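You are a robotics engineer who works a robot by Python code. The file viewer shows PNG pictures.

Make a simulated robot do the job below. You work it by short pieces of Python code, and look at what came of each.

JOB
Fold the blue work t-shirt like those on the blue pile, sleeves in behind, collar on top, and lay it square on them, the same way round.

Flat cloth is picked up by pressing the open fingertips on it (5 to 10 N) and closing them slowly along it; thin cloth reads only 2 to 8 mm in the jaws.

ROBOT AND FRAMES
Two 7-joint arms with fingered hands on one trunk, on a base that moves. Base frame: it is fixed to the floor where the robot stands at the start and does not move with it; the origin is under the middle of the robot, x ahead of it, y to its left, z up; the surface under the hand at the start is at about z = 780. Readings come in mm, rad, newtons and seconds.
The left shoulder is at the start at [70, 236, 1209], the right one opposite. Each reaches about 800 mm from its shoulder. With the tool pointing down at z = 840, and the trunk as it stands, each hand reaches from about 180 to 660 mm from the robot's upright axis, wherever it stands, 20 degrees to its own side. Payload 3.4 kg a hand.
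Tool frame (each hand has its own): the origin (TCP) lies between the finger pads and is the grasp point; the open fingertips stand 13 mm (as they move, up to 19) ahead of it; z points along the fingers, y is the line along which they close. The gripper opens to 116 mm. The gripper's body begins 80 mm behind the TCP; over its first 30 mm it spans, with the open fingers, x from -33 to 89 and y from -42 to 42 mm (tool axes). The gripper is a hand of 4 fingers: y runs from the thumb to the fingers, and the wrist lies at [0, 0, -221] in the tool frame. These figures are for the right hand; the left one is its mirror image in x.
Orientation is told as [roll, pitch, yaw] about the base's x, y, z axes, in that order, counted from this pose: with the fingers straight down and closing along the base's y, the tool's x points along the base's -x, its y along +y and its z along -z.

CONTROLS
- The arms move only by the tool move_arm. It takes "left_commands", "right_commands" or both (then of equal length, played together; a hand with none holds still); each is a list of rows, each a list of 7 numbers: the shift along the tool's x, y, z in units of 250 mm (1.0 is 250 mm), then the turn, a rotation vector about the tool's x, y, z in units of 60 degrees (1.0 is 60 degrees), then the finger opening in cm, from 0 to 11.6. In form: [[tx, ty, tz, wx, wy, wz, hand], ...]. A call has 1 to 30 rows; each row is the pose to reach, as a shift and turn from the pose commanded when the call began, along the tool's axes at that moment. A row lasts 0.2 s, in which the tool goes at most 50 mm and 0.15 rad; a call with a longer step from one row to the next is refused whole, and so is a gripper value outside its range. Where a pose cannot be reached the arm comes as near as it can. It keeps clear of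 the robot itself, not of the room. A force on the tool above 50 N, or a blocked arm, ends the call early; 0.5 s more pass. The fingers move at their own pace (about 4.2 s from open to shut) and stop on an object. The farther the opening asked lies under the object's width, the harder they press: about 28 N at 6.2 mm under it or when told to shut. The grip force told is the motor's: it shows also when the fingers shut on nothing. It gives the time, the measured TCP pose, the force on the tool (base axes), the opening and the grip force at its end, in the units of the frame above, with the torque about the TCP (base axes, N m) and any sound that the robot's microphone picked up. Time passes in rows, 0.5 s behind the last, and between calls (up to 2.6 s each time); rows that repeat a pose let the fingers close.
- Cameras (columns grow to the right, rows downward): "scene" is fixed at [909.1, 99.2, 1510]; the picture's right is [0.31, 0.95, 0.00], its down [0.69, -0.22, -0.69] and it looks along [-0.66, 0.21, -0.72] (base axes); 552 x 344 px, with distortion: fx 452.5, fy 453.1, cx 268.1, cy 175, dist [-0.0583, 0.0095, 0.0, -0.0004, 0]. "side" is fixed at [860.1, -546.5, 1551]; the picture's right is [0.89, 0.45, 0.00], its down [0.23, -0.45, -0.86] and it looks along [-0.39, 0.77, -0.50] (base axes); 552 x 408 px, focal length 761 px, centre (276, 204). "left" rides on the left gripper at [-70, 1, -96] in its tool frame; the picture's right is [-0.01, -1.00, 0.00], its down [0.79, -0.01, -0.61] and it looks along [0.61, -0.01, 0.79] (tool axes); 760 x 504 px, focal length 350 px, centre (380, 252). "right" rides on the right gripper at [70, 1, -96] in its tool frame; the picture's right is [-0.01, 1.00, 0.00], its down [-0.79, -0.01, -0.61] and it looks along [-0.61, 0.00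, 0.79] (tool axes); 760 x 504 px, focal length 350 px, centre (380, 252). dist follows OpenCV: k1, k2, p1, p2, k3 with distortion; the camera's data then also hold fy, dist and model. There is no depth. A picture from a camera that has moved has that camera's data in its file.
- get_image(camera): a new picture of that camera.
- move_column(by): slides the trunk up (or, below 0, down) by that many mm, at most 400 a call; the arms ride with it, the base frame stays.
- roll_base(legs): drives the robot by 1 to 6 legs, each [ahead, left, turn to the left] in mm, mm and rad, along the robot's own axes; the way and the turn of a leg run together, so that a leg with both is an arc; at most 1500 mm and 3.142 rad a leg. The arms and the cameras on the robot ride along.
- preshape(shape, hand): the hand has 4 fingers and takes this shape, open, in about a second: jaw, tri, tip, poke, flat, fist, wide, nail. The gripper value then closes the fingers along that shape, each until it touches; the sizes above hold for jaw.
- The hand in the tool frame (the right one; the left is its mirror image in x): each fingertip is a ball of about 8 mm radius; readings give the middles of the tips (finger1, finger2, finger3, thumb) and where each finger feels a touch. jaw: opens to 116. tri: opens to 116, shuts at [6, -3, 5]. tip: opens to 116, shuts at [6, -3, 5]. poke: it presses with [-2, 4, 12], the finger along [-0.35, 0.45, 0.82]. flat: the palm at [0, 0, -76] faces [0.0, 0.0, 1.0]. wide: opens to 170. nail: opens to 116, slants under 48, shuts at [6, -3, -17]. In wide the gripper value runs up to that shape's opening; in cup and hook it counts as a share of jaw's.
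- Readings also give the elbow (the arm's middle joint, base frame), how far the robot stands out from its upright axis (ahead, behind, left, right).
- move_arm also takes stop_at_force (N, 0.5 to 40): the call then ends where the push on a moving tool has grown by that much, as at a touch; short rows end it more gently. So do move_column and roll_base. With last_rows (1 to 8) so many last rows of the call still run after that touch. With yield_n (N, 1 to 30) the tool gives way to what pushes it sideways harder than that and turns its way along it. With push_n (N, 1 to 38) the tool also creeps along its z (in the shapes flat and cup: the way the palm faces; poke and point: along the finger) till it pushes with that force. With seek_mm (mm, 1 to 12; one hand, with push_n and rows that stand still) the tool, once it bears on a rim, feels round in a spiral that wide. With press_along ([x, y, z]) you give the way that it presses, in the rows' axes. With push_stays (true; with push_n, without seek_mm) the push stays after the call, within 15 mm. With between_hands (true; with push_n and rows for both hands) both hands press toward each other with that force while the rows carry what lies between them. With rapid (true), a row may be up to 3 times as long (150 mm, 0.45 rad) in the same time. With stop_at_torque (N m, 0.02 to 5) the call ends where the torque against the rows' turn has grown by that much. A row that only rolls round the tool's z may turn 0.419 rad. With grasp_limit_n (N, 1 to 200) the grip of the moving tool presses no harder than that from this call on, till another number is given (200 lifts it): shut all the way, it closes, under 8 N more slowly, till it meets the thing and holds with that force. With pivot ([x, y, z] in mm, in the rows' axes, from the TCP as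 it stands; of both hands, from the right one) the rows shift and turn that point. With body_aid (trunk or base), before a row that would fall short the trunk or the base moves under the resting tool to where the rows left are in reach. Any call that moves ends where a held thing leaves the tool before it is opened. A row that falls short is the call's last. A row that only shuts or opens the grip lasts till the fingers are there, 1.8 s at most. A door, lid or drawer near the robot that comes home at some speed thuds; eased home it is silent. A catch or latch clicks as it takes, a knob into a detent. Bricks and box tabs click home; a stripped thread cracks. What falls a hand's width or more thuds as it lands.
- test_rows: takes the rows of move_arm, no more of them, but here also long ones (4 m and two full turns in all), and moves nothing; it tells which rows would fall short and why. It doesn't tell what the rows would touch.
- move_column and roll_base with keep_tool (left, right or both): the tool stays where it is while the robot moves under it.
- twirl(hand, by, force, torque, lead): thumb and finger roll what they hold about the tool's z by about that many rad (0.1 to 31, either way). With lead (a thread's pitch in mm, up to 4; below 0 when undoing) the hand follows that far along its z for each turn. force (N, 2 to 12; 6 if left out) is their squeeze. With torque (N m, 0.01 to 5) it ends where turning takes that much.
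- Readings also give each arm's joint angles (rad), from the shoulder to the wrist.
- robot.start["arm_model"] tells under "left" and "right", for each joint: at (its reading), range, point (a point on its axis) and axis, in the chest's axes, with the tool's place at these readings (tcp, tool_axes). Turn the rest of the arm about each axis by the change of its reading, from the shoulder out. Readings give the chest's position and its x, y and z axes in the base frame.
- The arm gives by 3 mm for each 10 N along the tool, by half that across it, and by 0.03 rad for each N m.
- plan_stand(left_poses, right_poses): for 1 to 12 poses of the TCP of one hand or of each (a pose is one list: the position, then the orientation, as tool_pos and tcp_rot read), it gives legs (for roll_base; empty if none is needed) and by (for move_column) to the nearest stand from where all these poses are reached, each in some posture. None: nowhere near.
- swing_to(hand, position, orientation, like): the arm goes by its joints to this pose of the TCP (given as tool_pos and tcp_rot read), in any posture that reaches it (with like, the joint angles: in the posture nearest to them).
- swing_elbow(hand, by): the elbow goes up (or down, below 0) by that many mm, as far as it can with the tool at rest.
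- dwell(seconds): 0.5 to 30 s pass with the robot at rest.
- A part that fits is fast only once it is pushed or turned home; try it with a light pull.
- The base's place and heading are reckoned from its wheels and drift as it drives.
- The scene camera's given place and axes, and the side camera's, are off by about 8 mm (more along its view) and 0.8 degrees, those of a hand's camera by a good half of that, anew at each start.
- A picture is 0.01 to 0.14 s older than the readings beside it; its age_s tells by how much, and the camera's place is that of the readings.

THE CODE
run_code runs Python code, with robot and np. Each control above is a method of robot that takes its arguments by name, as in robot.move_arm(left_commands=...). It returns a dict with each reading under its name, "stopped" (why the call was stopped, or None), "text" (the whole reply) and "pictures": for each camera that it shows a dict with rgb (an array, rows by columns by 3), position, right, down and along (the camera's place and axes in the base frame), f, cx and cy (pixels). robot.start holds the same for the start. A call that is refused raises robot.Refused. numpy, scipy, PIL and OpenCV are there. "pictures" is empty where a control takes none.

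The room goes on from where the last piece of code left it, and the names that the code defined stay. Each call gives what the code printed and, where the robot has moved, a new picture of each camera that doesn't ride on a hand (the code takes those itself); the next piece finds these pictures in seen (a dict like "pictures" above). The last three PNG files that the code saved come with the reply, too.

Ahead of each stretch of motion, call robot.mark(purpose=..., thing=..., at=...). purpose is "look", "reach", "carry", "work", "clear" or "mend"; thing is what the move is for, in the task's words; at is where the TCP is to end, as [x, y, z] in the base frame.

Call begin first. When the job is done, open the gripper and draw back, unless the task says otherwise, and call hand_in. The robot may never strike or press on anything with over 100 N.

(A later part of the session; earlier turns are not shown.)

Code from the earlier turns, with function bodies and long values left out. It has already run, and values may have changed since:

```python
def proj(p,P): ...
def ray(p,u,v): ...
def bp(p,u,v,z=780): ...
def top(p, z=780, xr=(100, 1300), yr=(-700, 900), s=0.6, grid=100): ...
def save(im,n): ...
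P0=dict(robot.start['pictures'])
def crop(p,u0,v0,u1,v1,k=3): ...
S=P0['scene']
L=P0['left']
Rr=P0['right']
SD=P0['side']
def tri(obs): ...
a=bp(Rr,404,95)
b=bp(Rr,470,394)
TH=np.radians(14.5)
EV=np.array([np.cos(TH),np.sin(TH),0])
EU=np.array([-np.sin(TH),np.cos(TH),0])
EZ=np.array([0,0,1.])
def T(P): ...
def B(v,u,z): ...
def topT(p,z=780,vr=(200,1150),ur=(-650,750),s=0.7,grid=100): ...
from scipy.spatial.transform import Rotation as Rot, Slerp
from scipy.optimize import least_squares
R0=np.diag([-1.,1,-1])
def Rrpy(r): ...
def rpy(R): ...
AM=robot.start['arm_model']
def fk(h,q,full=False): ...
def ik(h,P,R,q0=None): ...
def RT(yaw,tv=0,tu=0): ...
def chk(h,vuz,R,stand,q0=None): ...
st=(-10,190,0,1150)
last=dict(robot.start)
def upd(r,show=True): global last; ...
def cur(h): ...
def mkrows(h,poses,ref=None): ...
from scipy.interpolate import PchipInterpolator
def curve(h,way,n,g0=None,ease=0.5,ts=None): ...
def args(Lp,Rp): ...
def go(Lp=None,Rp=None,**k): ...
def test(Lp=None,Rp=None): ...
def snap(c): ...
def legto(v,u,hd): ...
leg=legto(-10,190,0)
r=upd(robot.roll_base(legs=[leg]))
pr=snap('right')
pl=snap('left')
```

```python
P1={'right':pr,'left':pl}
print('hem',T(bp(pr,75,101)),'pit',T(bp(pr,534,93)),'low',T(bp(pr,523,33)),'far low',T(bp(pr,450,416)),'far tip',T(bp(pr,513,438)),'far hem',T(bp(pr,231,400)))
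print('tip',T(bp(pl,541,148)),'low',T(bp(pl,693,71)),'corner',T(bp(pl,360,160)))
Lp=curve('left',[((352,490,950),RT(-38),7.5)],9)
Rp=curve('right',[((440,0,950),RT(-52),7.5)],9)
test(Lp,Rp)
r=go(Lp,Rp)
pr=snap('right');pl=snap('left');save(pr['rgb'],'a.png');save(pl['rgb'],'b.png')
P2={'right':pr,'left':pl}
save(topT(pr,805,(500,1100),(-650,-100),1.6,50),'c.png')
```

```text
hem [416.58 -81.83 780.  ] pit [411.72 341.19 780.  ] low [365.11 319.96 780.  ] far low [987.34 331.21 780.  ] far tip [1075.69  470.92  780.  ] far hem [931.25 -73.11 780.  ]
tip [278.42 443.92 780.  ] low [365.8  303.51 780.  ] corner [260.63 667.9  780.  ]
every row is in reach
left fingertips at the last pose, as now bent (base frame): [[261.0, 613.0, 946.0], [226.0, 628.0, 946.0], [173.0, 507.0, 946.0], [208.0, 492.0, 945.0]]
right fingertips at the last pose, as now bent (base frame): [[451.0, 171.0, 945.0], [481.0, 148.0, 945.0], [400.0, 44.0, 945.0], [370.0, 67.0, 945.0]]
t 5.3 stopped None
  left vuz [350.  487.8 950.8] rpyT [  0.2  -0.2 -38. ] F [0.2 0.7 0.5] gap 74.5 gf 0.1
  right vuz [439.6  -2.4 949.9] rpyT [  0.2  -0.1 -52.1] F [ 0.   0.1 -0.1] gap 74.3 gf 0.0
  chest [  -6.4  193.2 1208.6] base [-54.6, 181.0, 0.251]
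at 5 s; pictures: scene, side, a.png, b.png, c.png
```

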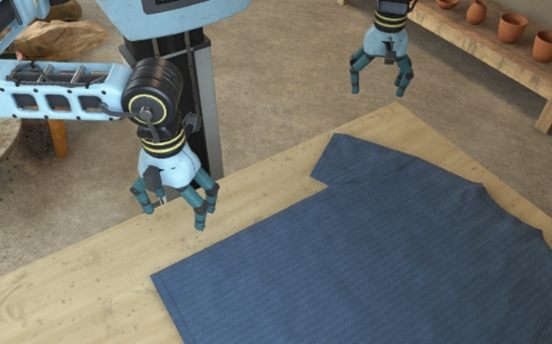

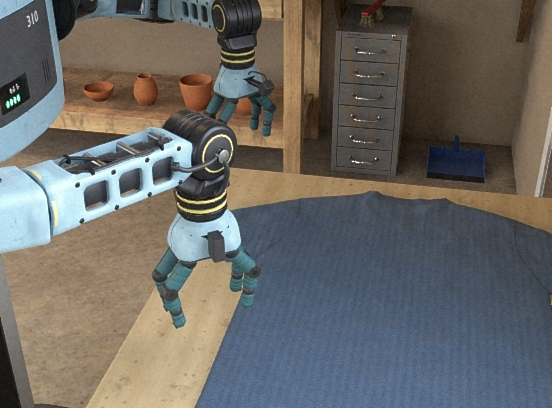

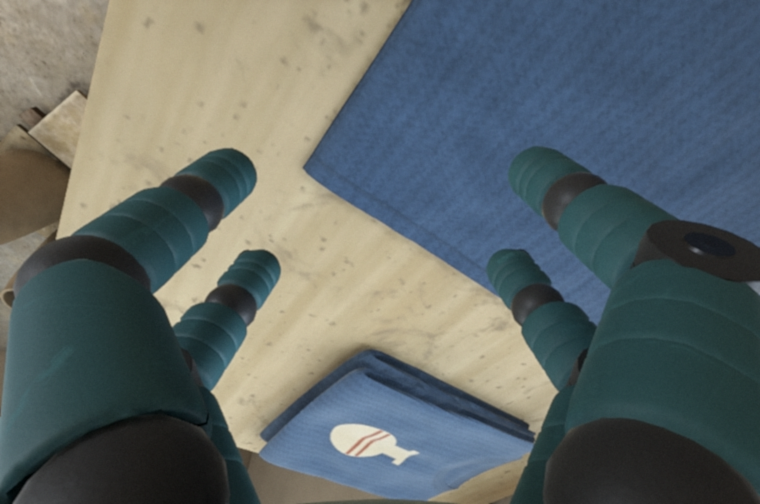

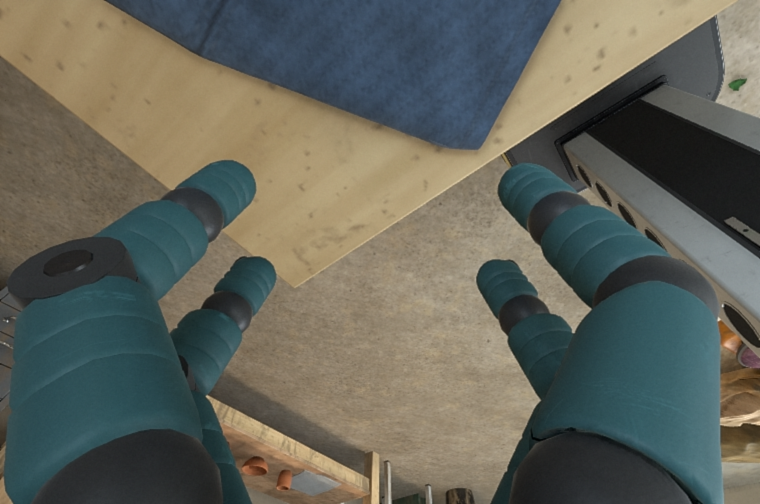

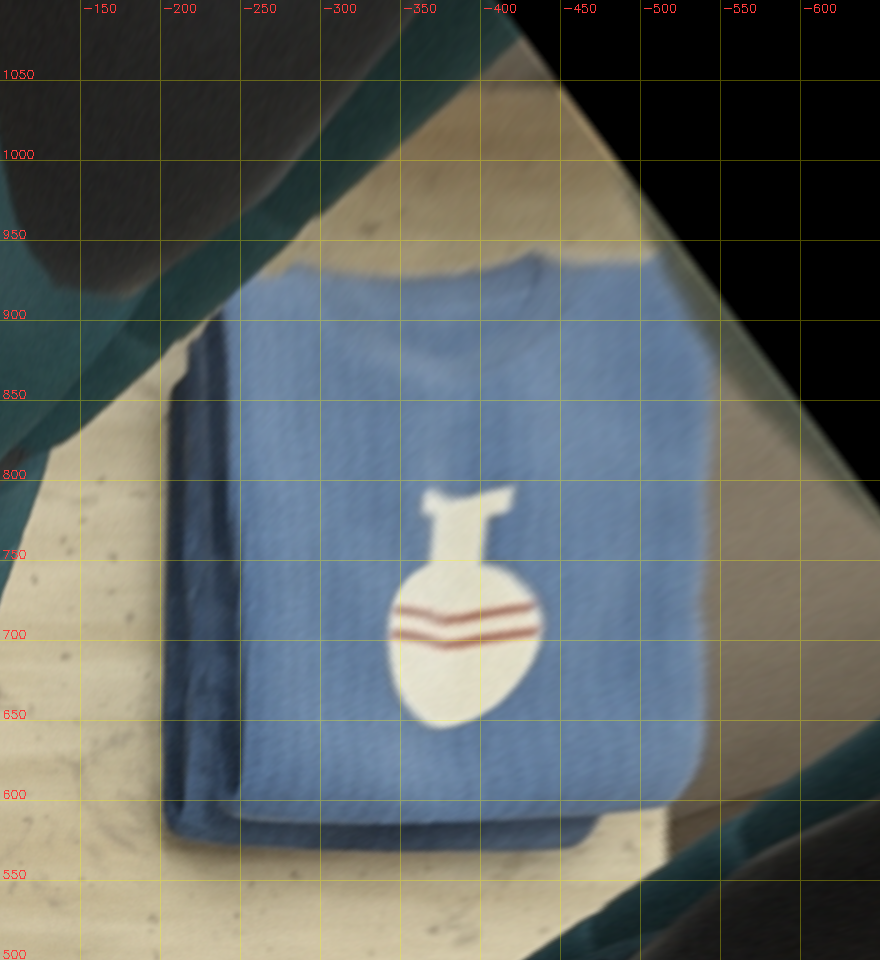

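```python
save(crop(P2['right'],240,330,560,504,3.5),'a.png')
# find the height at which the logo matches in both views
for z in range(795,850,5):
    a=topT(P0['right'],z,(580,850),(-400,-280),1,0).astype(float);b=topT(P2['right'],z,(580,850),(-400,-280),1,0).astype(float)
    ma=(a[...,0]>170)&(a[...,1]>170);mb=(b[...,0]>170)&(b[...,1]>170)
    print(z,(ma&mb).sum()/(ma|mb).sum())
z=820
save(np.hstack([topT(P0['right'],z,(500,1000),(-560,-150),1.4,50),topT(P2['right'],z,(500,1000),(-560,-150),1.4,50)]),'b.png')
print('hem',T(bp(P2['right'],303,167)),'tip',T(bp(P2['left'],479,149)),'corner',T(bp(P2['left'],295,287)))
print('tip tri',T(tri([(P2['left'],479,149),(P1['left'],541,148),(P0['left'],343,234)])),'hem tri',T(tri([(P2['right'],303,167),(P1['right'],75,101),(P0['right'],404,95)])))
```

```text
795 0.5009463722397476
800 0.5747093440505239
805 0.6171003717472119
810 0.6560799696317854
815 0.6692778457772338
820 0.6215200281921767
825 0.5542857142857143
830 0.48152737102951115
835 0.407928531546622
840 0.3353927625772286
845 0.2689306517199692
hem [419.02 -76.78 780.  ] tip [277.33 446.23 780.  ] corner [261.07 667.73 780.  ]
tip tri [279.35 445.58 782.74] hem tri [416.79 -78.03 781.8 ]
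at 5 s; pictures: a.png, b.png
```

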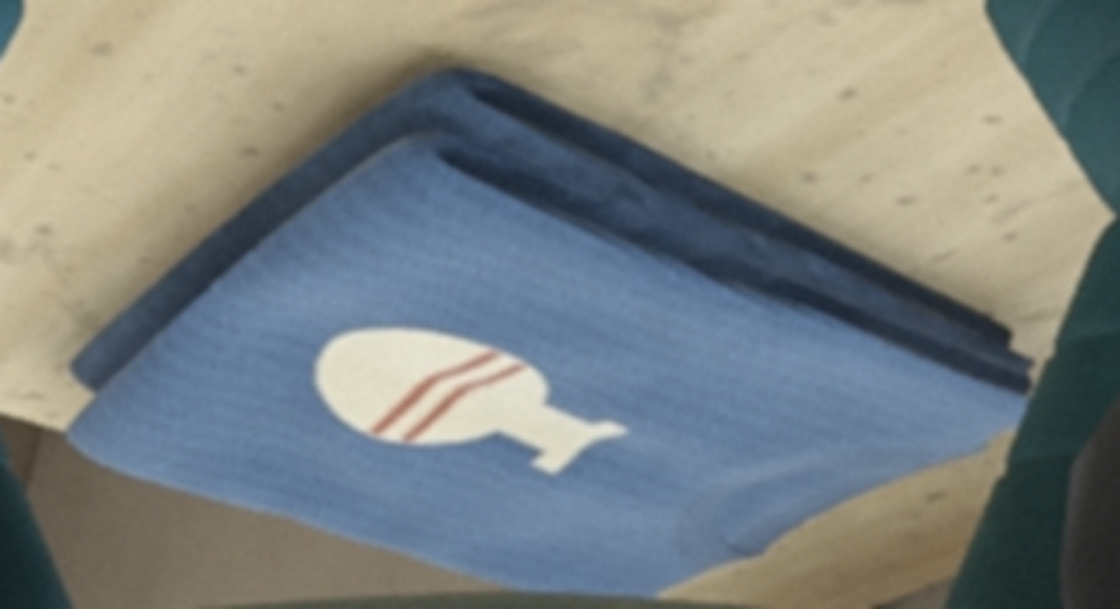

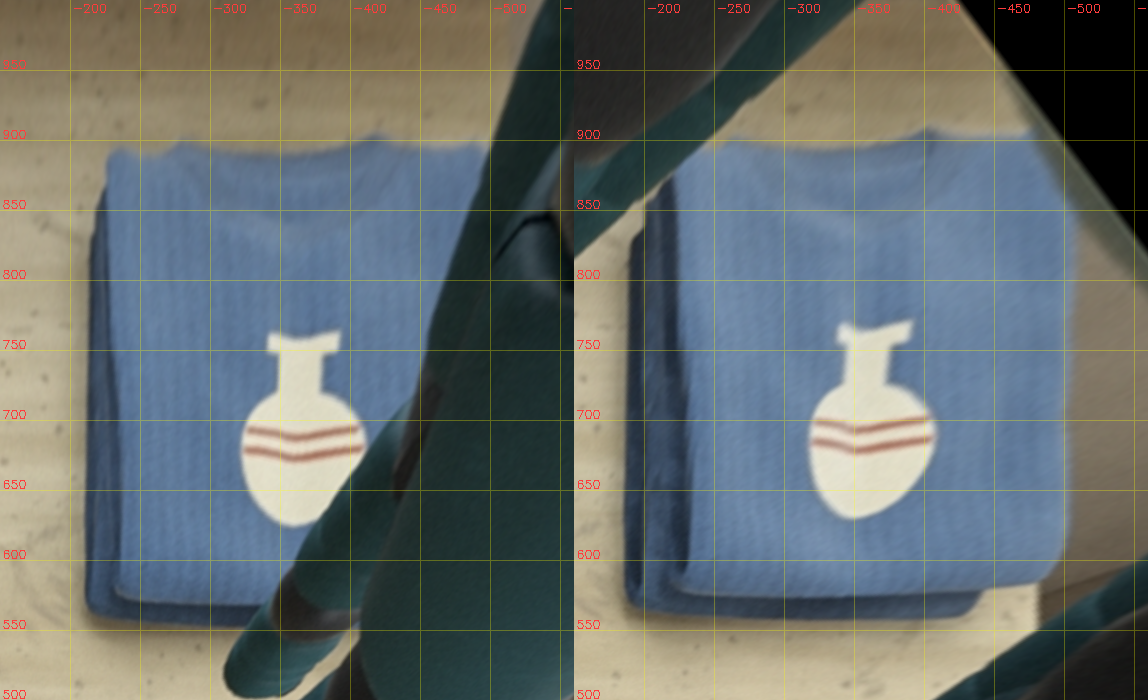

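```python
robot.mark(purpose='reach',thing='blue t-shirt: near sleeve and hem corner',at=B(455,-49,797).tolist())
Lp=curve('left',[((349,422,865),RT(-54),5.4),((348,414,808),RT(-57),5.0)],8)
Rp=curve('right',[((453,-44,865),RT(-84),5.4),((455,-49,808),RT(-90),5.0)],8)
r=go(Lp,Rp)
print(r['left_fingertips'],r['right_fingertips'])
pr=snap('right');pl=snap('left');save(pr['rgb'],'a.png');save(pl['rgb'],'b.png')
print(r['text'])
```

```text
t 7.4 stopped None
  left vuz [347.3 414.6 808. ] rpyT [ -0.1   0.5 -57.2] F [-0.1  0.1  0.2] gap 49.4 gf 0.0
  right vuz [453.9 -49.1 807.7] rpyT [ -0.2   0.4 -90. ] F [-0.4 -0.2  0.4] gap 48.6 gf 0.1
  chest [  -6.3  192.7 1209.3] base [-54.6, 181.0, 0.251]
[[-18.6, 33.1, 3.8], [18.6, 32.5, 4.8], [19.0, -33.8, 5.0], [-18.9, -33.0, 4.8]] [[19.3, 32.3, 4.1], [-18.9, 31.8, 5.0], [-19.0, -31.8, 5.4], [19.0, -32.9, 5.1]]
t: 7.4
left_tool_pos: [232.4, 488.3, 808.0]
left_tcp_rot: [-0.002, 0.009, -0.745]
left_force: [-0.1, 0.1, 0.2]
left_wrist_torque: [-0.03, 0.0, 0.01]
left_finger_gap: 49.4
left_grasp_force: 0.0
left_shape: jaw
left_fingertips: [[-18.6, 33.1, 3.8], [18.6, 32.5, 4.8], [19.0, -33.8, 5.0], [-18.9, -33.0, 4.8]]
left_joint angles: [0.36, 0.941, -0.836, 2.101, 0.874, -1.576, 1.473]
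left_elbow: [-24.0, 652.0, 1049.0]
right_tool_pos: [451.7, 66.1, 807.7]
right_tcp_rot: [-0.004, 0.007, -1.318]
right_force: [-0.3, -0.3, 0.4]
right_wrist_torque: [0.05, -0.04, 0.03]
right_finger_gap: 48.6
right_grasp_force: 0.1
right_shape: jaw
right_fingertips: [[19.3, 32.3, 4.1], [-18.9, 31.8, 5.0], [-19.0, -31.8, 5.4], [19.0, -32.9, 5.1]]
right_joint angles: [1.178, 0.906, -1.618, 1.672, 1.286, -1.243, 0.82]
right_elbow: [290.0, -173.0, 1135.0]
left joints allow a turn about the tool's z of: [4.712, -2.443]
right joints allow a turn about the tool's z of: [2.269, -3.84]
trunk travel left (down, up): [-716.0, 224.0]
robot x, y, heading: [-54.6, 181.0, 0.251]
stands out: [530.0, 260.0, 520.0, 500.0]
chest position: [-54.3, 185.0, 1209.3]
chest axes: [[0.9676, 0.2524, -0.0024], [-0.2524, 0.9676, 0.0], [0.0024, 0.0006, 1.0]]
at 7 s; pictures: scene, side, a.png, b.png
```

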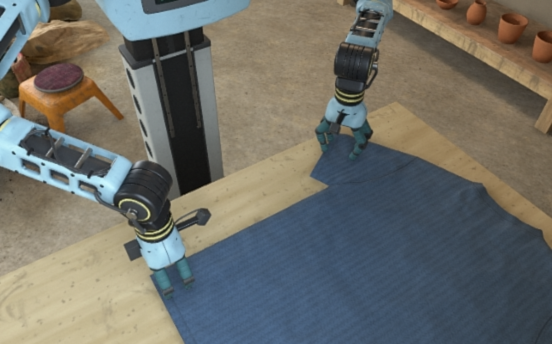

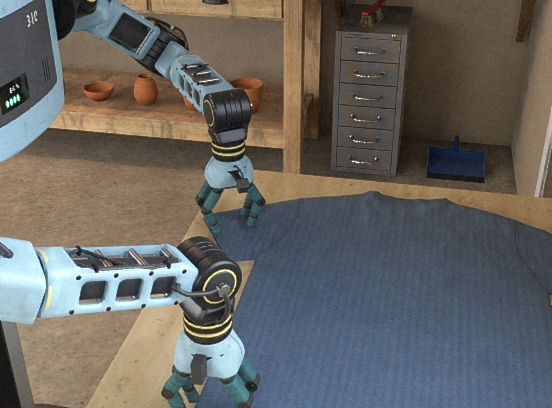

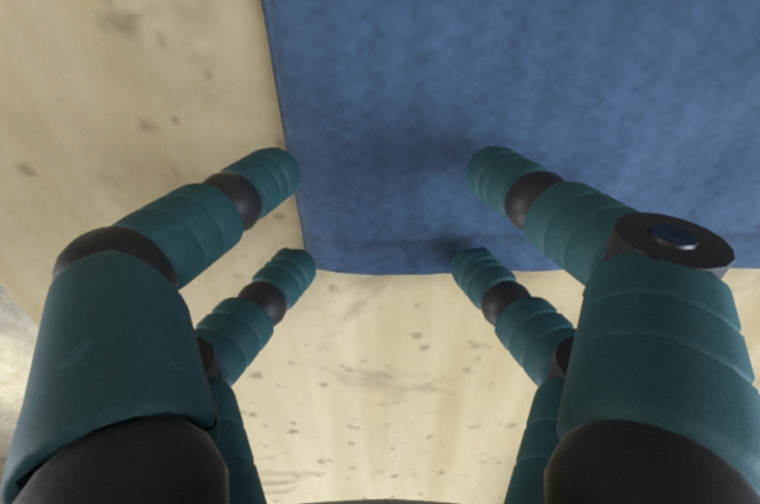

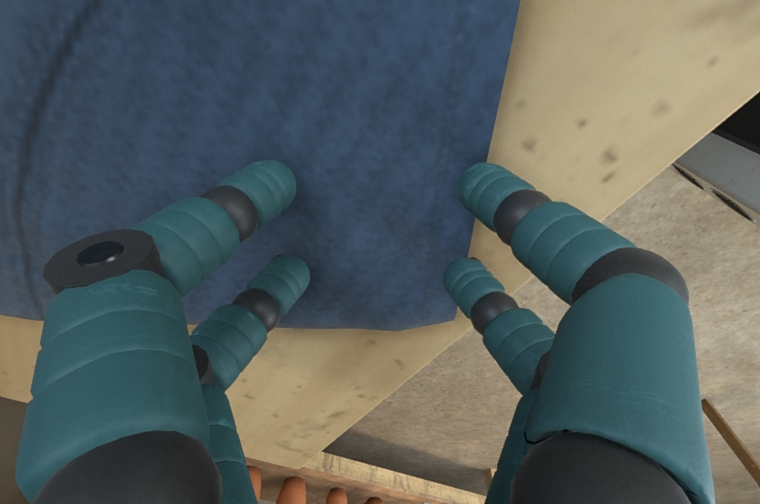

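```python
def tips(h):
    P,R=cur(h);return np.array([T(P+R@np.array(t)) for t in last[h+'_fingertips']])
print(T(bp(pr,280,110,782)),T(bp(pr,301,230,782)),T(bp(pr,380,274,782)));print(tips('right'))
print(T(bp(pl,500,100,782)),T(bp(pl,470,250,782)),T(bp(pl,455,320,782)));print(tips('left'))
def still(h,gs,d=(0,0,0)):
    P,R=cur(h);return [(P+B(*d),R,g) for g in gs]
Lp=curve('left',[((348,414,797),RT(-57),5.0)],2)
Rp=curve('right',[((456,-49,797),RT(-90),5.0)],2)
Lp+= [Lp[-1]]*5; Rp+=[Rp[-1]]*5
r=go(Lp,Rp,push_n=7)
print(r['text'])
```

```text
[420.11 -11.91 782.  ] [420.22 -60.01 782.  ] [453.05 -84.33 782.  ]
[[486.15 -29.78 803.61]
 [485.64 -67.97 802.44]
 [422.04 -68.06 802.29]
 [420.95 -30.06 802.86]]
[335.48 359.84 782.  ] [301.31 411.97 782.  ] [276.6 450.6 782. ]
[[385.13 416.89 803.97]
 [364.46 447.83 803.3 ]
 [308.52 412.24 803.24]
 [329.73 380.82 803.1 ]]
t 9.2 stopped None
  left vuz [348.  413.8 795.4] rpyT [ -0.1  -0.2 -56.8] F [ 0.7 -0.7  5.8] gap 49.9 gf 0.2
  right vuz [456.  -48.6 795.3] rpyT [  0.5  -0.2 -89.9] F [-2.3  1.1  8.8] gap 49.7 gf 0.1
  chest [  -8.4  193.2 1209.3] base [-54.6, 181.0, 0.251]
t: 9.2
left_tool_pos: [233.3, 487.8, 795.4]
left_tcp_rot: [-0.002, -0.003, -0.738]
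left_force: [0.9, -0.5, 5.8]
left_mean force: [0.06, 0.17, 8.62]
left_wrist_torque: [-0.04, 0.14, 0.01]
left_finger_gap: 49.9
left_grasp_force: 0.2
left_shape: jaw
left_fingertips: [[-18.6, 33.1, 3.8], [18.6, 32.5, 4.8], [19.0, -33.8, 5.0], [-18.9, -33.0, 4.8]]
left_joint angles: [0.342, 0.927, -0.843, 2.066, 0.853, -1.536, 1.464]
left_elbow: [-25.0, 650.0, 1045.0]
right_tool_pos: [453.6, 67.1, 795.3]
right_tcp_rot: [0.009, -0.004, -1.316]
right_force: [-2.5, 0.5, 8.8]
right_mean force: [-1.62, 0.57, 8.36]
right_wrist_torque: [0.06, -0.29, 0.04]
right_finger_gap: 49.7
right_grasp_force: 0.1
right_shape: jaw
right_fingertips: [[19.4, 31.6, 4.1], [-18.9, 33.3, 4.1], [-19.2, -33.1, 3.9], [19.0, -32.9, 5.1]]
right_joint angles: [1.155, 0.88, -1.625, 1.635, 1.258, -1.218, 0.819]
right_elbow: [292.0, -168.0, 1129.0]
left joints allow a turn about the tool's z of: [4.712, -2.443]
right joints allow a turn about the tool's z of: [2.269, -3.84]
trunk travel left (down, up): [-716.0, 224.0]
robot x, y, heading: [-54.6, 181.0, 0.251]
stands out: [530.0, 260.0, 520.0, 500.0]
chest position: [-56.5, 184.9, 1209.3]
chest axes: [[0.9676, 0.2525, -0.0005], [-0.2525, 0.9676, -0.0003], [0.0004, 0.0004, 1.0]]
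at 9 s; pictures: scene, side
```

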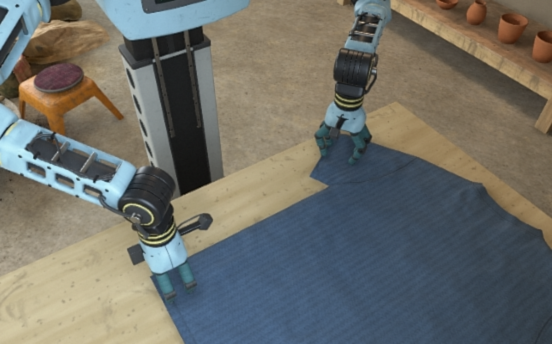

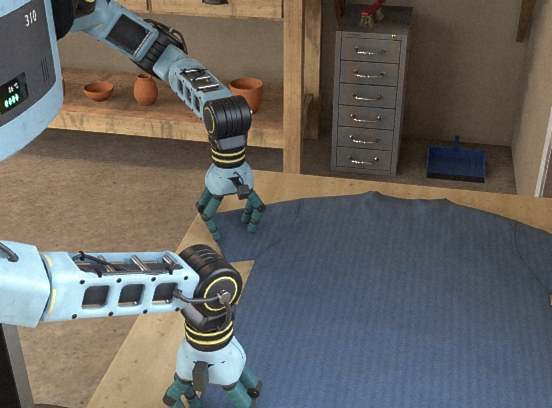

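```python
def zrows(gs): return [[0,0,0,0,0,0,float(g)] for g in gs]
gs=list(np.linspace(5,0,14)[1:])+[0,0]
r=upd(robot.move_arm(left_commands=zrows(gs),right_commands=zrows(gs),push_n=7))
print(r['left_fingertips'],r['right_fingertips'])
pr=snap('right');pl=snap('left');save(pr['rgb'],'a.png');save(pl['rgb'],'b.png')
print([l for l in r['text'].split('\n') if 'touch' in l or 'sound' in l])
```

```text
t 17.7 stopped None
  left vuz [348.1 413.6 793.4] rpyT [  0.   -0.2 -56.8] F [ 0.1 -0.7  6.7] gap 11.0 gf 27.8
  right vuz [456.6 -48.7 793.6] rpyT [  0.2  -0.4 -90. ] F [1.2 0.4 7. ] gap 14.2 gf 27.9
  chest [  -7.5  192.8 1209.4] base [-54.6, 181.0, 0.251]
[[-19.1, 6.9, 2.2], [18.3, 9.1, 1.5], [20.1, -7.2, 2.5], [-17.3, -9.3, 1.4]] [[19.9, 7.1, 2.0], [-18.8, 8.7, 2.4], [-19.7, -9.6, 3.6], [19.2, -10.6, 1.9]]
[]
at 18 s; pictures: scene, side, a.png, b.png
```

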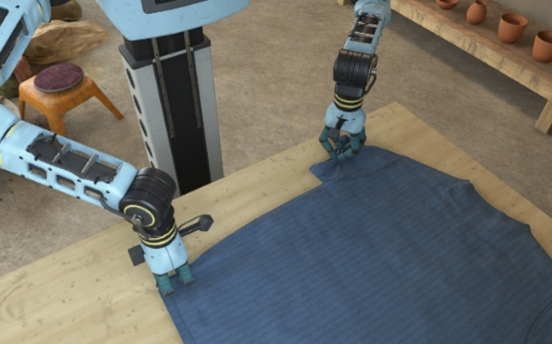

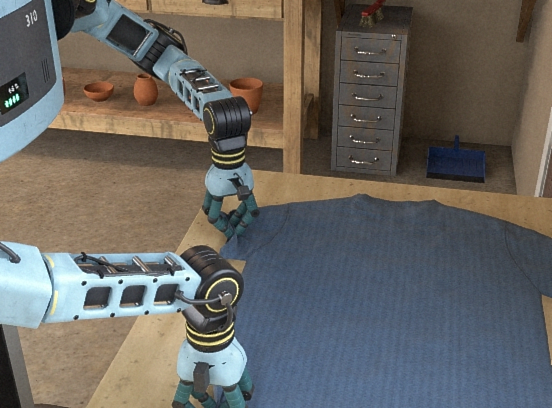

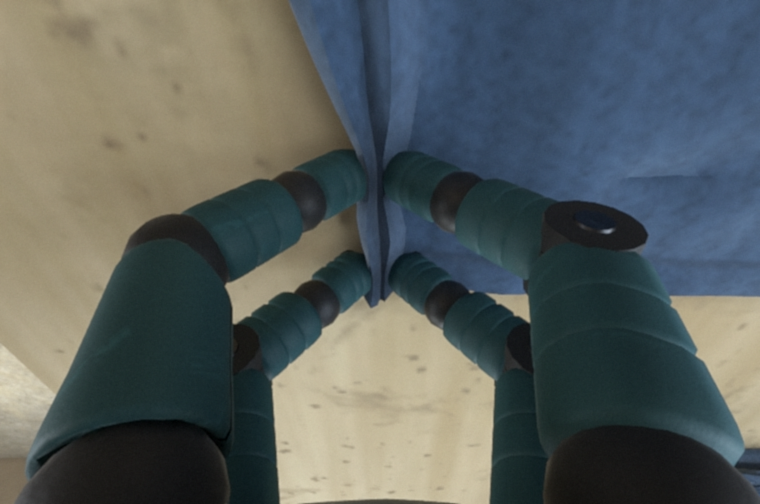

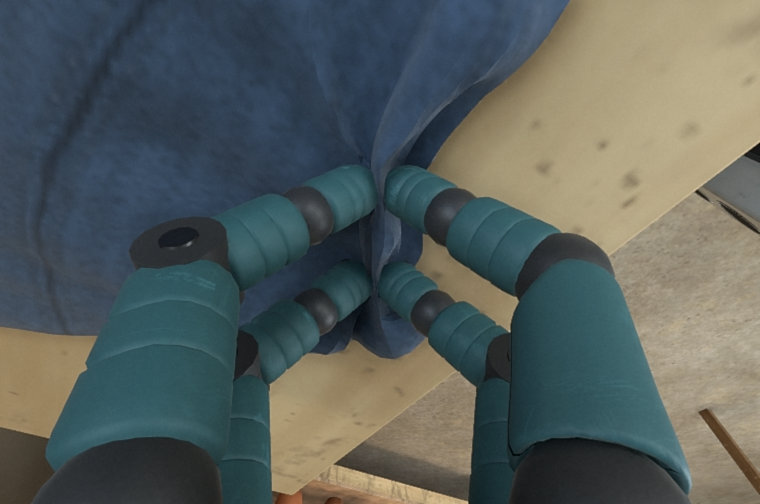

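```python
robot.mark(purpose='work',thing='blue t-shirt: draw it nearer and fold the near side over',at=B(266,-49,835).tolist())
Lp=curve('left',[((338,414,818),RT(-57,-3),0),((250,414,835),RT(-57,-15),0),((158,414,842),RT(-57,-28),0)],14,g0=0)
Rp=curve('right',[((446,-49,818),RT(-90,-2),0),((358,-49,832),RT(-90,-8),0),((266,-49,836),RT(-90,-12),0)],14,g0=0)
t=test(Lp,Rp)
```

```text
every row is in reach
left fingertips at the last pose, as now bent (base frame): [[65.0, 432.0, 830.0], [41.0, 460.0, 839.0], [32.0, 449.0, 845.0], [55.0, 422.0, 836.0]]
right fingertips at the last pose, as now bent (base frame): [[271.0, 39.0, 830.0], [283.0, 2.0, 829.0], [264.0, -2.0, 832.0], [254.0, 34.0, 834.0]]
at 18 s; pictures: scene, side
```

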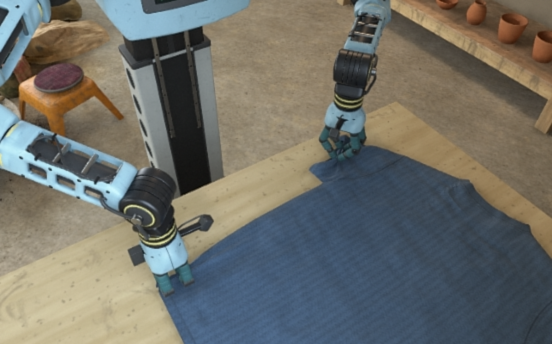

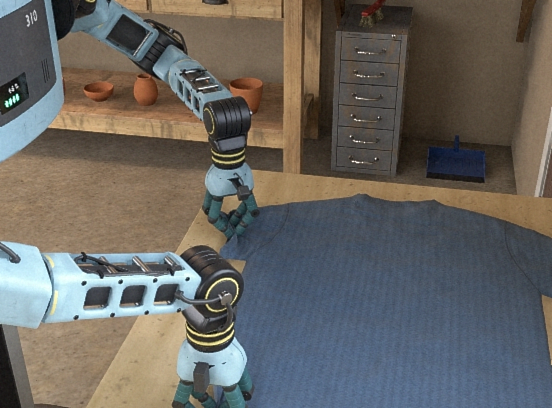

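```python
for ll in (-10,-16,-22,-28):
    Lp=curve('left',[((338,414,818),RT(-57,0),0),((250,414,835),RT(-57,ll/2),0),((163,414,838),RT(-57,ll),0)],14,g0=0)
    Rp=curve('right',[((446,-49,818),RT(-90,0),0),((358,-49,830),RT(-90,0),0),((271,-49,832),RT(-90,0),0)],14,g0=0)
    t=robot.test_rows(**args(Lp,Rp));print(ll,t['text'][:300])
    if t['text'].startswith('every row'):break
r=go(Lp,Rp)
pr=snap('right');pl=snap('left');save(pr['rgb'],'a.png');save(pl['rgb'],'b.png')
```

```text
-10 left hand would fall short: row 11, 12, 13, 14 (row 11: joint 4 at its end (1 is at the shoulder); short by 12.0 mm and 0.017 rad; the last pose is in reach with the trunk moved by 50.0 mm; with body_aid the robot looks for a place from which the rows are in reach)
left fingertips at the last pose, 
-16 left hand would fall short: row 14 (row 14: joint 4 at its end (1 is at the shoulder); short by 10.0 mm and 0.017 rad; the last pose is in reach with the trunk moved by 50.0 mm; with body_aid the robot looks for a place from which the rows are in reach)
left fingertips at the last pose, as now bent 
-22 every row is in reach
left fingertips at the last pose, as now bent (base frame): [[71.0, 434.0, 827.0], [46.0, 461.0, 834.0], [36.0, 450.0, 839.0], [61.0, 423.0, 832.0]]
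right fingertips at the last pose, as now bent (base frame): [[277.0, 40.0, 827.0], [288.0, 4.0, 827.0], [270.0, -1.0, 826.0], [2
t 21.2 stopped None
  left vuz [163.  414.  835.7] rpyT [-18.6  11.7 -59. ] F [ 1.3  0.5 -0.2] gap 11.0 gf 28.5
  right vuz [270.9 -49.3 829.9] rpyT [ -0.1   0.3 -90. ] F [ 0.6 -0.2 -0.1] gap 14.2 gf 28.2
  chest [  -7.5  192.6 1209.3] base [-54.6, 181.0, 0.251]
at 21 s; pictures: scene, side, a.png, b.png
```

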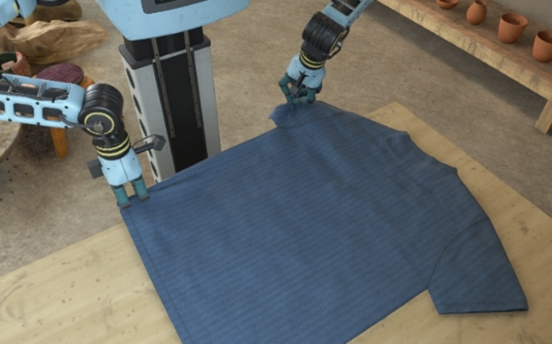

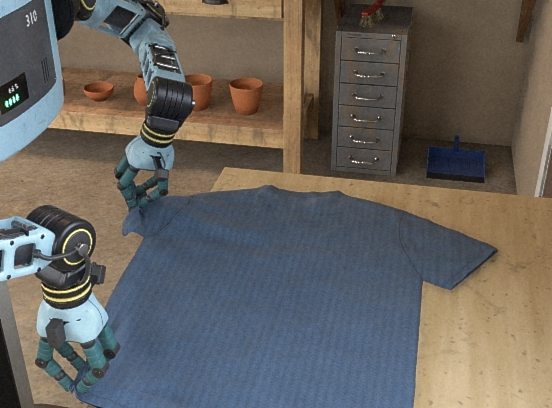

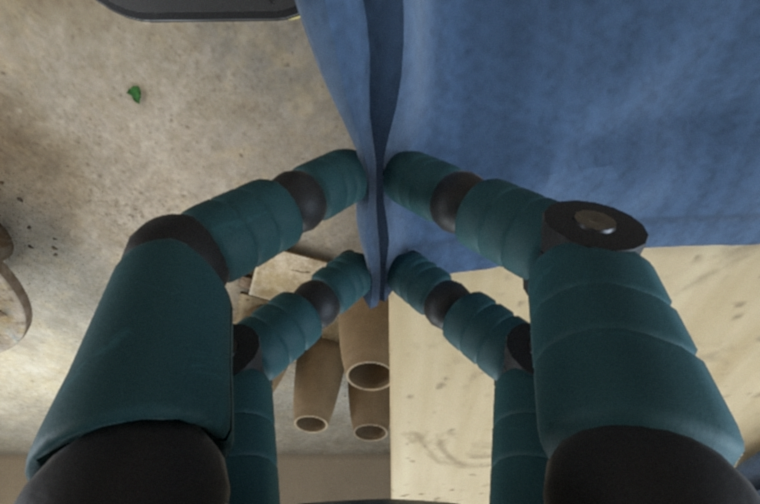

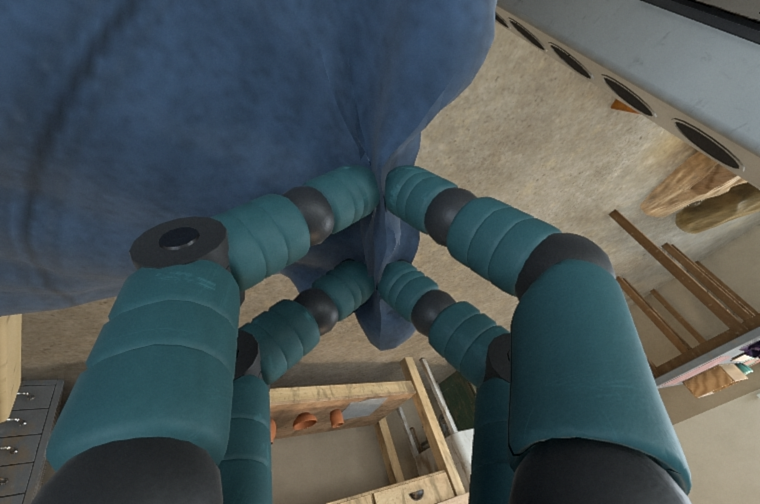

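```python
P3={'right':pr,'left':pl,**seen}
S=seen['scene'];SD=seen['side']
save(np.vstack([topT(S,782,vr=(100,950),ur=(-300,750),s=.9,grid=50),topT(SD,782,vr=(100,950),ur=(-300,750),s=.9,grid=50)]),'a.png')
for n,pp,uv in [('neck1',S,(404,131)),('neck2',S,(456,169)),('far tip',S,(528,309)),('far low',S,(440,314)),('far pit',S,(428,290)),('far side',S,(347,343)),('hem',S,(181,342)),('neck1',SD,(269,185)),('neck2',SD,(339,192)),('far tip',SD,(497,249)),('far low',SD,(452,289)),('far pit',SD,(422,280)),('far side',SD,(414,405))]:
    print(n,T(bp(pp,*uv,782)))
for z in (100,200): print(T(bp(pr,97,0,z)),T(bp(pr,130,20,z)),T(bp(pr,298,19,z)))
```

```text
neck1 [374.27 603.17 782.  ]
neck2 [534.06 610.93 782.  ]
far tip [842.46 452.65 782.  ]
far low [761.97 313.71 782.  ]
far pit [717.02 330.33 782.  ]
far side [713.76 144.89 782.  ]
hem [564.82 -85.98 782.  ]
neck1 [381.31 619.98 782.  ]
neck2 [529.07 621.71 782.  ]
far tip [841.05 472.92 782.  ]
far low [763.29 331.35 782.  ]
far pit [712.57 346.55 782.  ]
far side [717.19  47.64 782.  ]
[-275.59    6.51  100.  ] [-226.2   -26.06  100.  ] [106.42 -27.58 100.  ]
[-209.37    8.18  200.  ] [-165.95  -20.45  200.  ] [126.42 -21.79 200.  ]
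at 21 s; pictures: a.png
```

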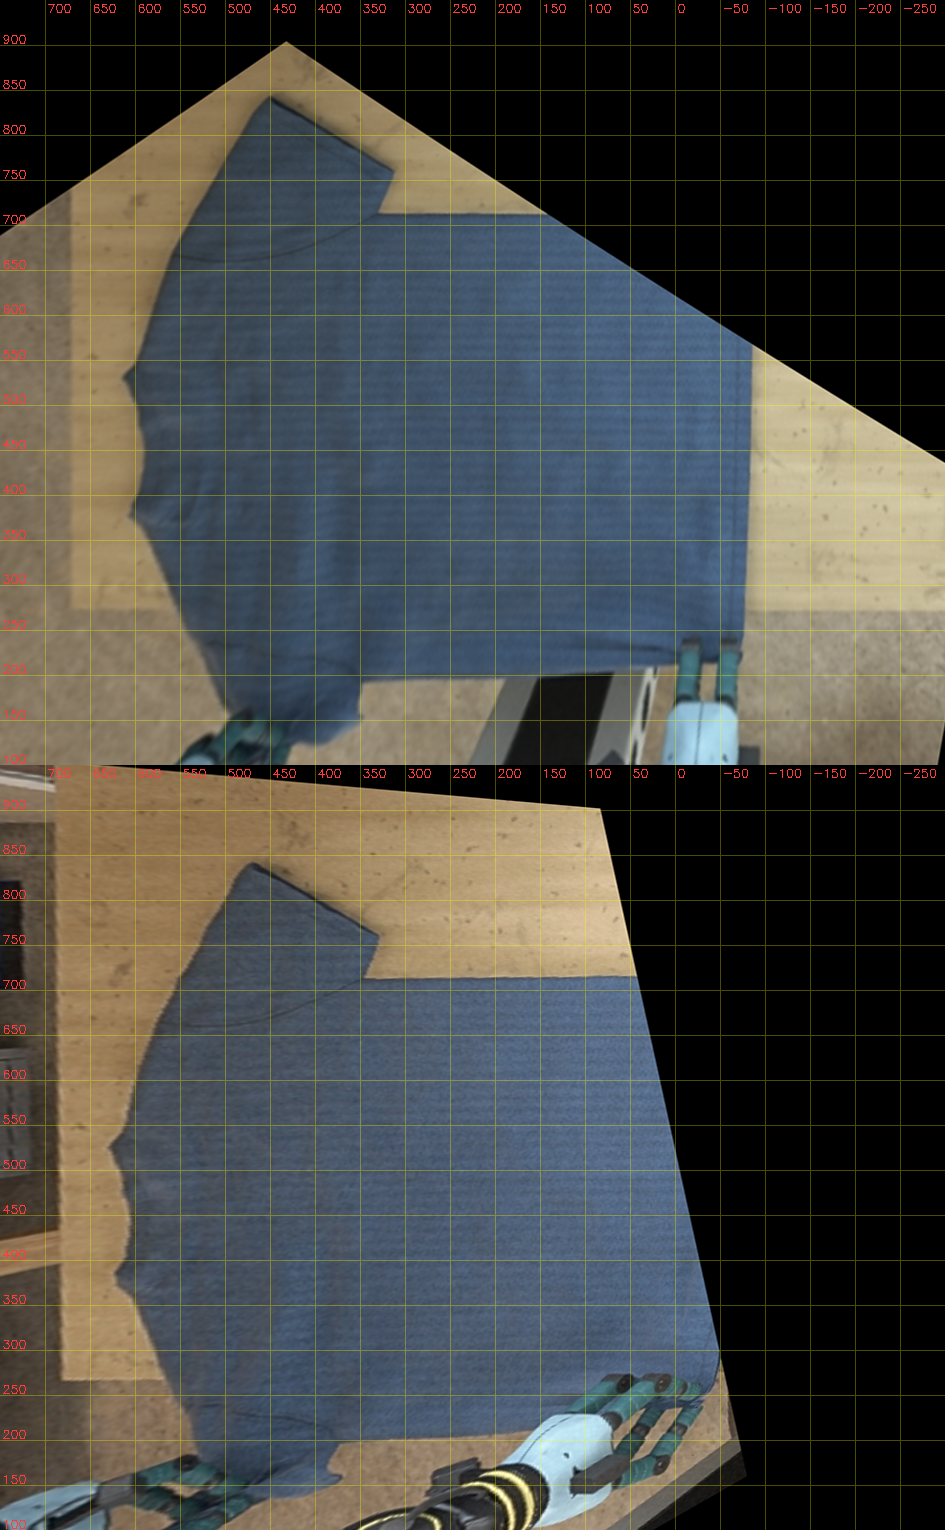

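```python
robot.mark(purpose='work',thing='blue t-shirt: fold the near side and sleeve over',at=B(366,-52,822).tolist())
ts=[0,.25,.5,.75,1]
Lp=curve('left',[((228,414,905),RT(-68,-10,8),0),((318,414,945),RT(-90,-8,14),0),((412,415,905),RT(-112,-16,8),0),((468,416,838),RT(-123,-24,10),0)],18,g0=0,ts=ts)
Rp=curve('right',[((292,-50,848),RT(-90,-3),0),((324,-51,858),RT(-90,-12),0),((352,-52,846),RT(-90,-24),0),((366,-52,824),RT(-90,-32),0)],18,g0=0,ts=ts)
t=test(Lp,Rp)
if t['text'].startswith('every row'):
    r=go(Lp,Rp)
    pr=snap('right');pl=snap('left');save(pr['rgb'],'a.png');save(pl['rgb'],'b.png')
    S=r['pictures'].get('scene') or snap('scene');SD=r['pictures'].get('side') or snap('side')
    save(np.vstack([topT(S,785,vr=(200,900),ur=(-200,750),s=.9,grid=50),topT(SD,785,vr=(200,900),ur=(-200,750),s=.9,grid=50)]),'c.png')
```

```text
left hand would fall short: row 3, 4, 5 (row 3: joint 4 at its end (1 is at the shoulder); short by 7.0 mm and 0.017 rad; another posture of the arm reaches the last pose; with body_aid the robot looks for a place from which the rows are in reach)
left fingertips at the last pose, as now bent (base frame): [[348.0, 501.0, 834.0], [360.0, 536.0, 830.0], [347.0, 541.0, 837.0], [335.0, 506.0, 840.0]]
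right fingertips at the last pose, as now bent (base frame): [[367.0, 61.0, 818.0], [378.0, 25.0, 817.0], [362.0, 20.0, 826.0], [352.0, 57.0, 827.0]]
at 21 s; pictures: scene, side
```

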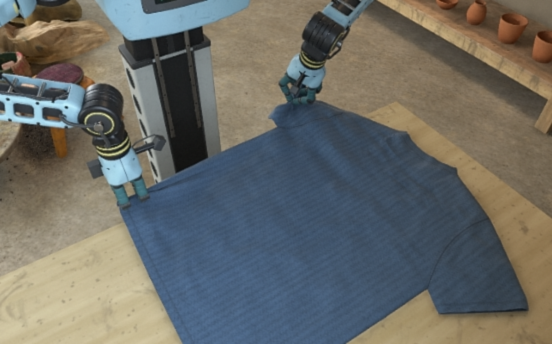

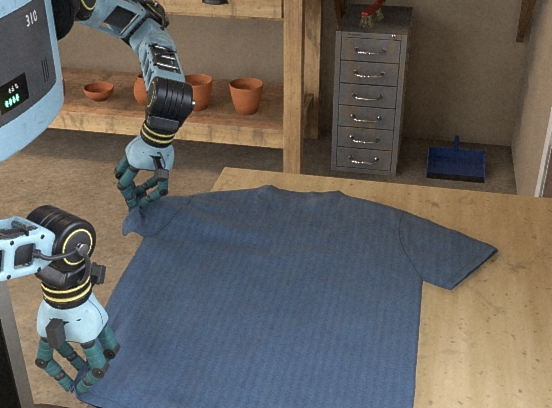

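```python
def report(ims=True,z=785,vr=(200,900),ur=(-200,750)):
    global pr,pl,S,SD
    pr=snap('right');pl=snap('left');S=snap('scene');SD=snap('side')
    save(pr['rgb'],'a.png');save(pl['rgb'],'b.png')
    save(np.vstack([topT(S,z,vr=vr,ur=ur,s=.9,grid=50),topT(SD,z,vr=vr,ur=ur,s=.9,grid=50)]),'c.png')
Lp=curve('left',[((230,414,903),RT(-68,-19,6),0),((318,414,945),RT(-90,-16,12),0),((412,415,905),RT(-112,-20,10),0),((468,416,838),RT(-123,-24,10),0)],18,g0=0,ts=ts)
t=test(Lp,Rp)
if t['text'].startswith('every row'):
    r=go(Lp,Rp);report()
```

```text
every row is in reach
left fingertips at the last pose, as now bent (base frame): [[348.0, 501.0, 834.0], [360.0, 536.0, 830.0], [347.0, 541.0, 837.0], [335.0, 506.0, 840.0]]
right fingertips at the last pose, as now bent (base frame): [[367.0, 61.0, 818.0], [378.0, 25.0, 817.0], [362.0, 20.0, 826.0], [352.0, 57.0, 827.0]]
t 28.1 stopped None
  left vuz [467.5 416.6 837.5] rpyT [ -25.7   -4.6 -121.9] F [0.5 1.1 0.2] gap 10.9 gf 27.8
  right vuz [365.6 -52.7 823.5] rpyT [-32.    0.1 -90.1] F [-0.6  1.8  2. ] gap 13.8 gf 28.5
  chest [  -5.4  192.4 1209. ] base [-54.6, 181.0, 0.251]
at 28 s; pictures: scene, side, a.png, b.png, c.png
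```

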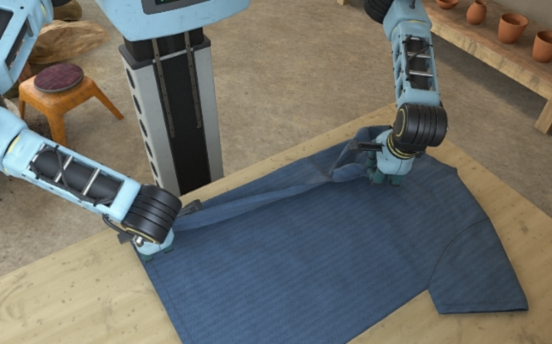

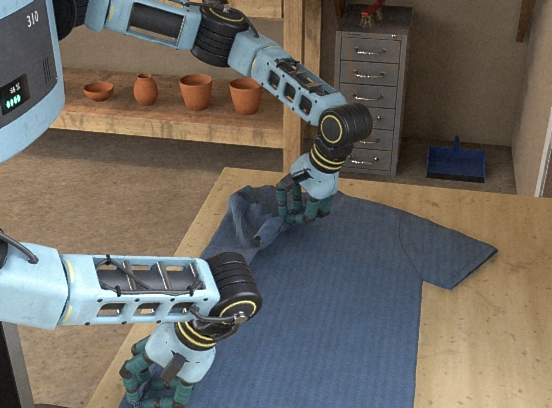

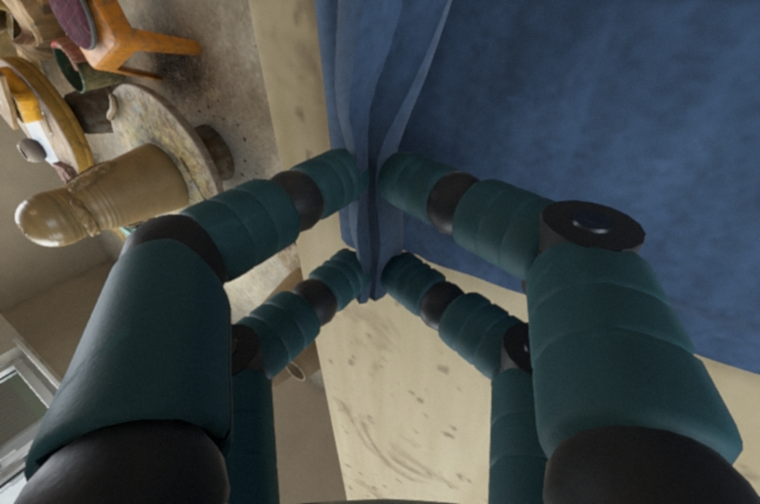

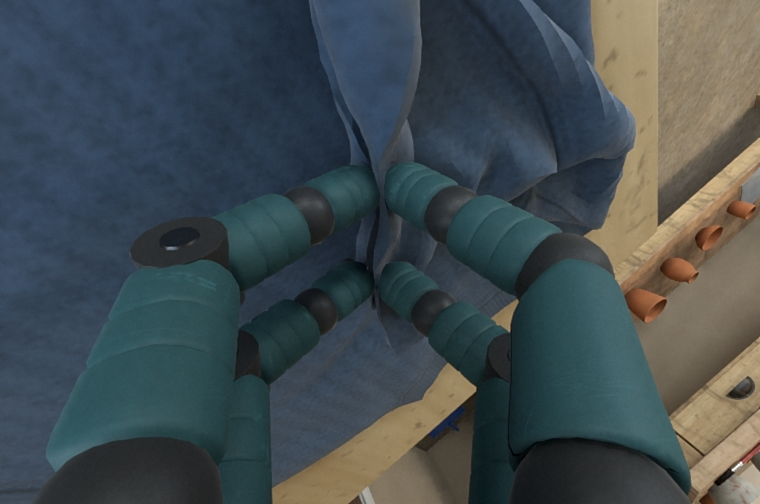

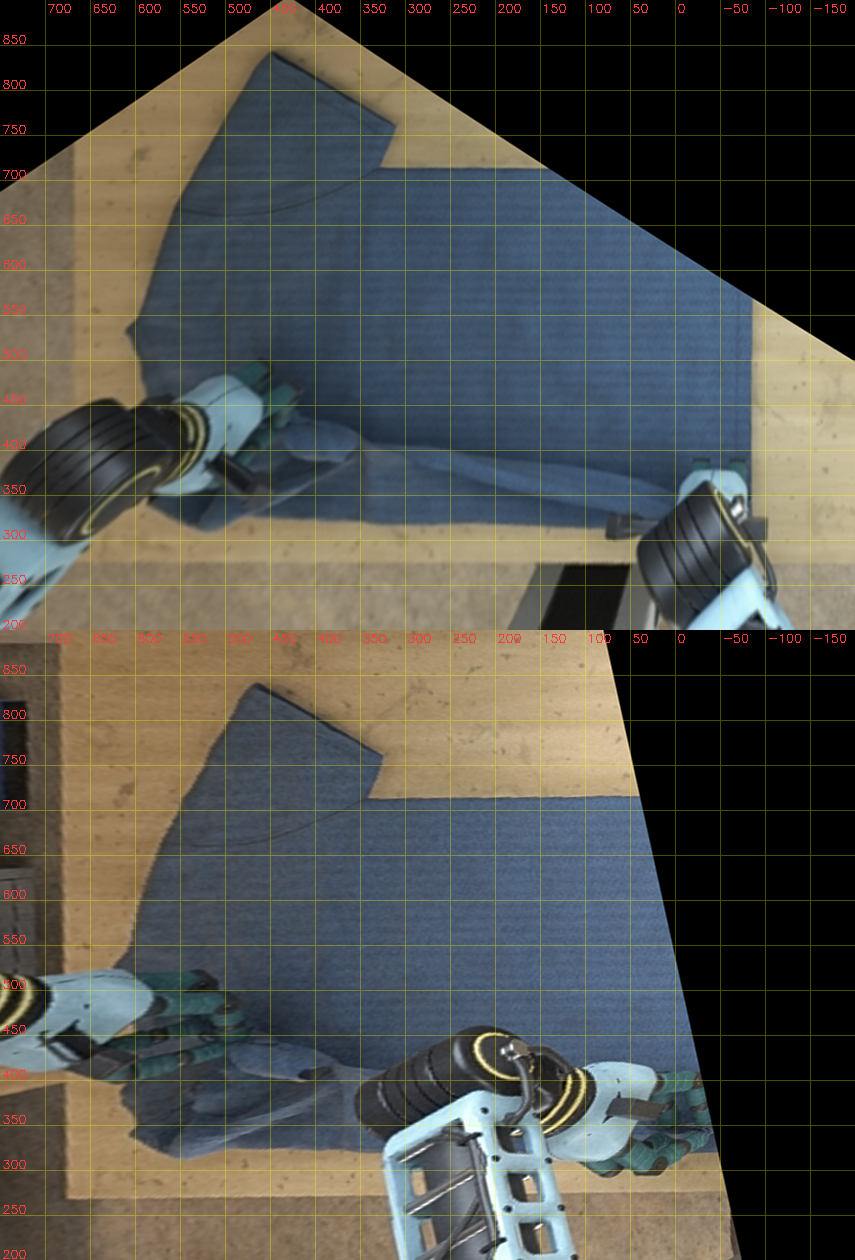

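```python
save(crop(SD,170,140,370,300,5),'a.png');save(crop(S,280,90,480,230,5),'b.png');save(crop(S,110,150,340,280,4),'c.png')
```

```text
at 28 s; pictures: a.png, b.png, c.png
```

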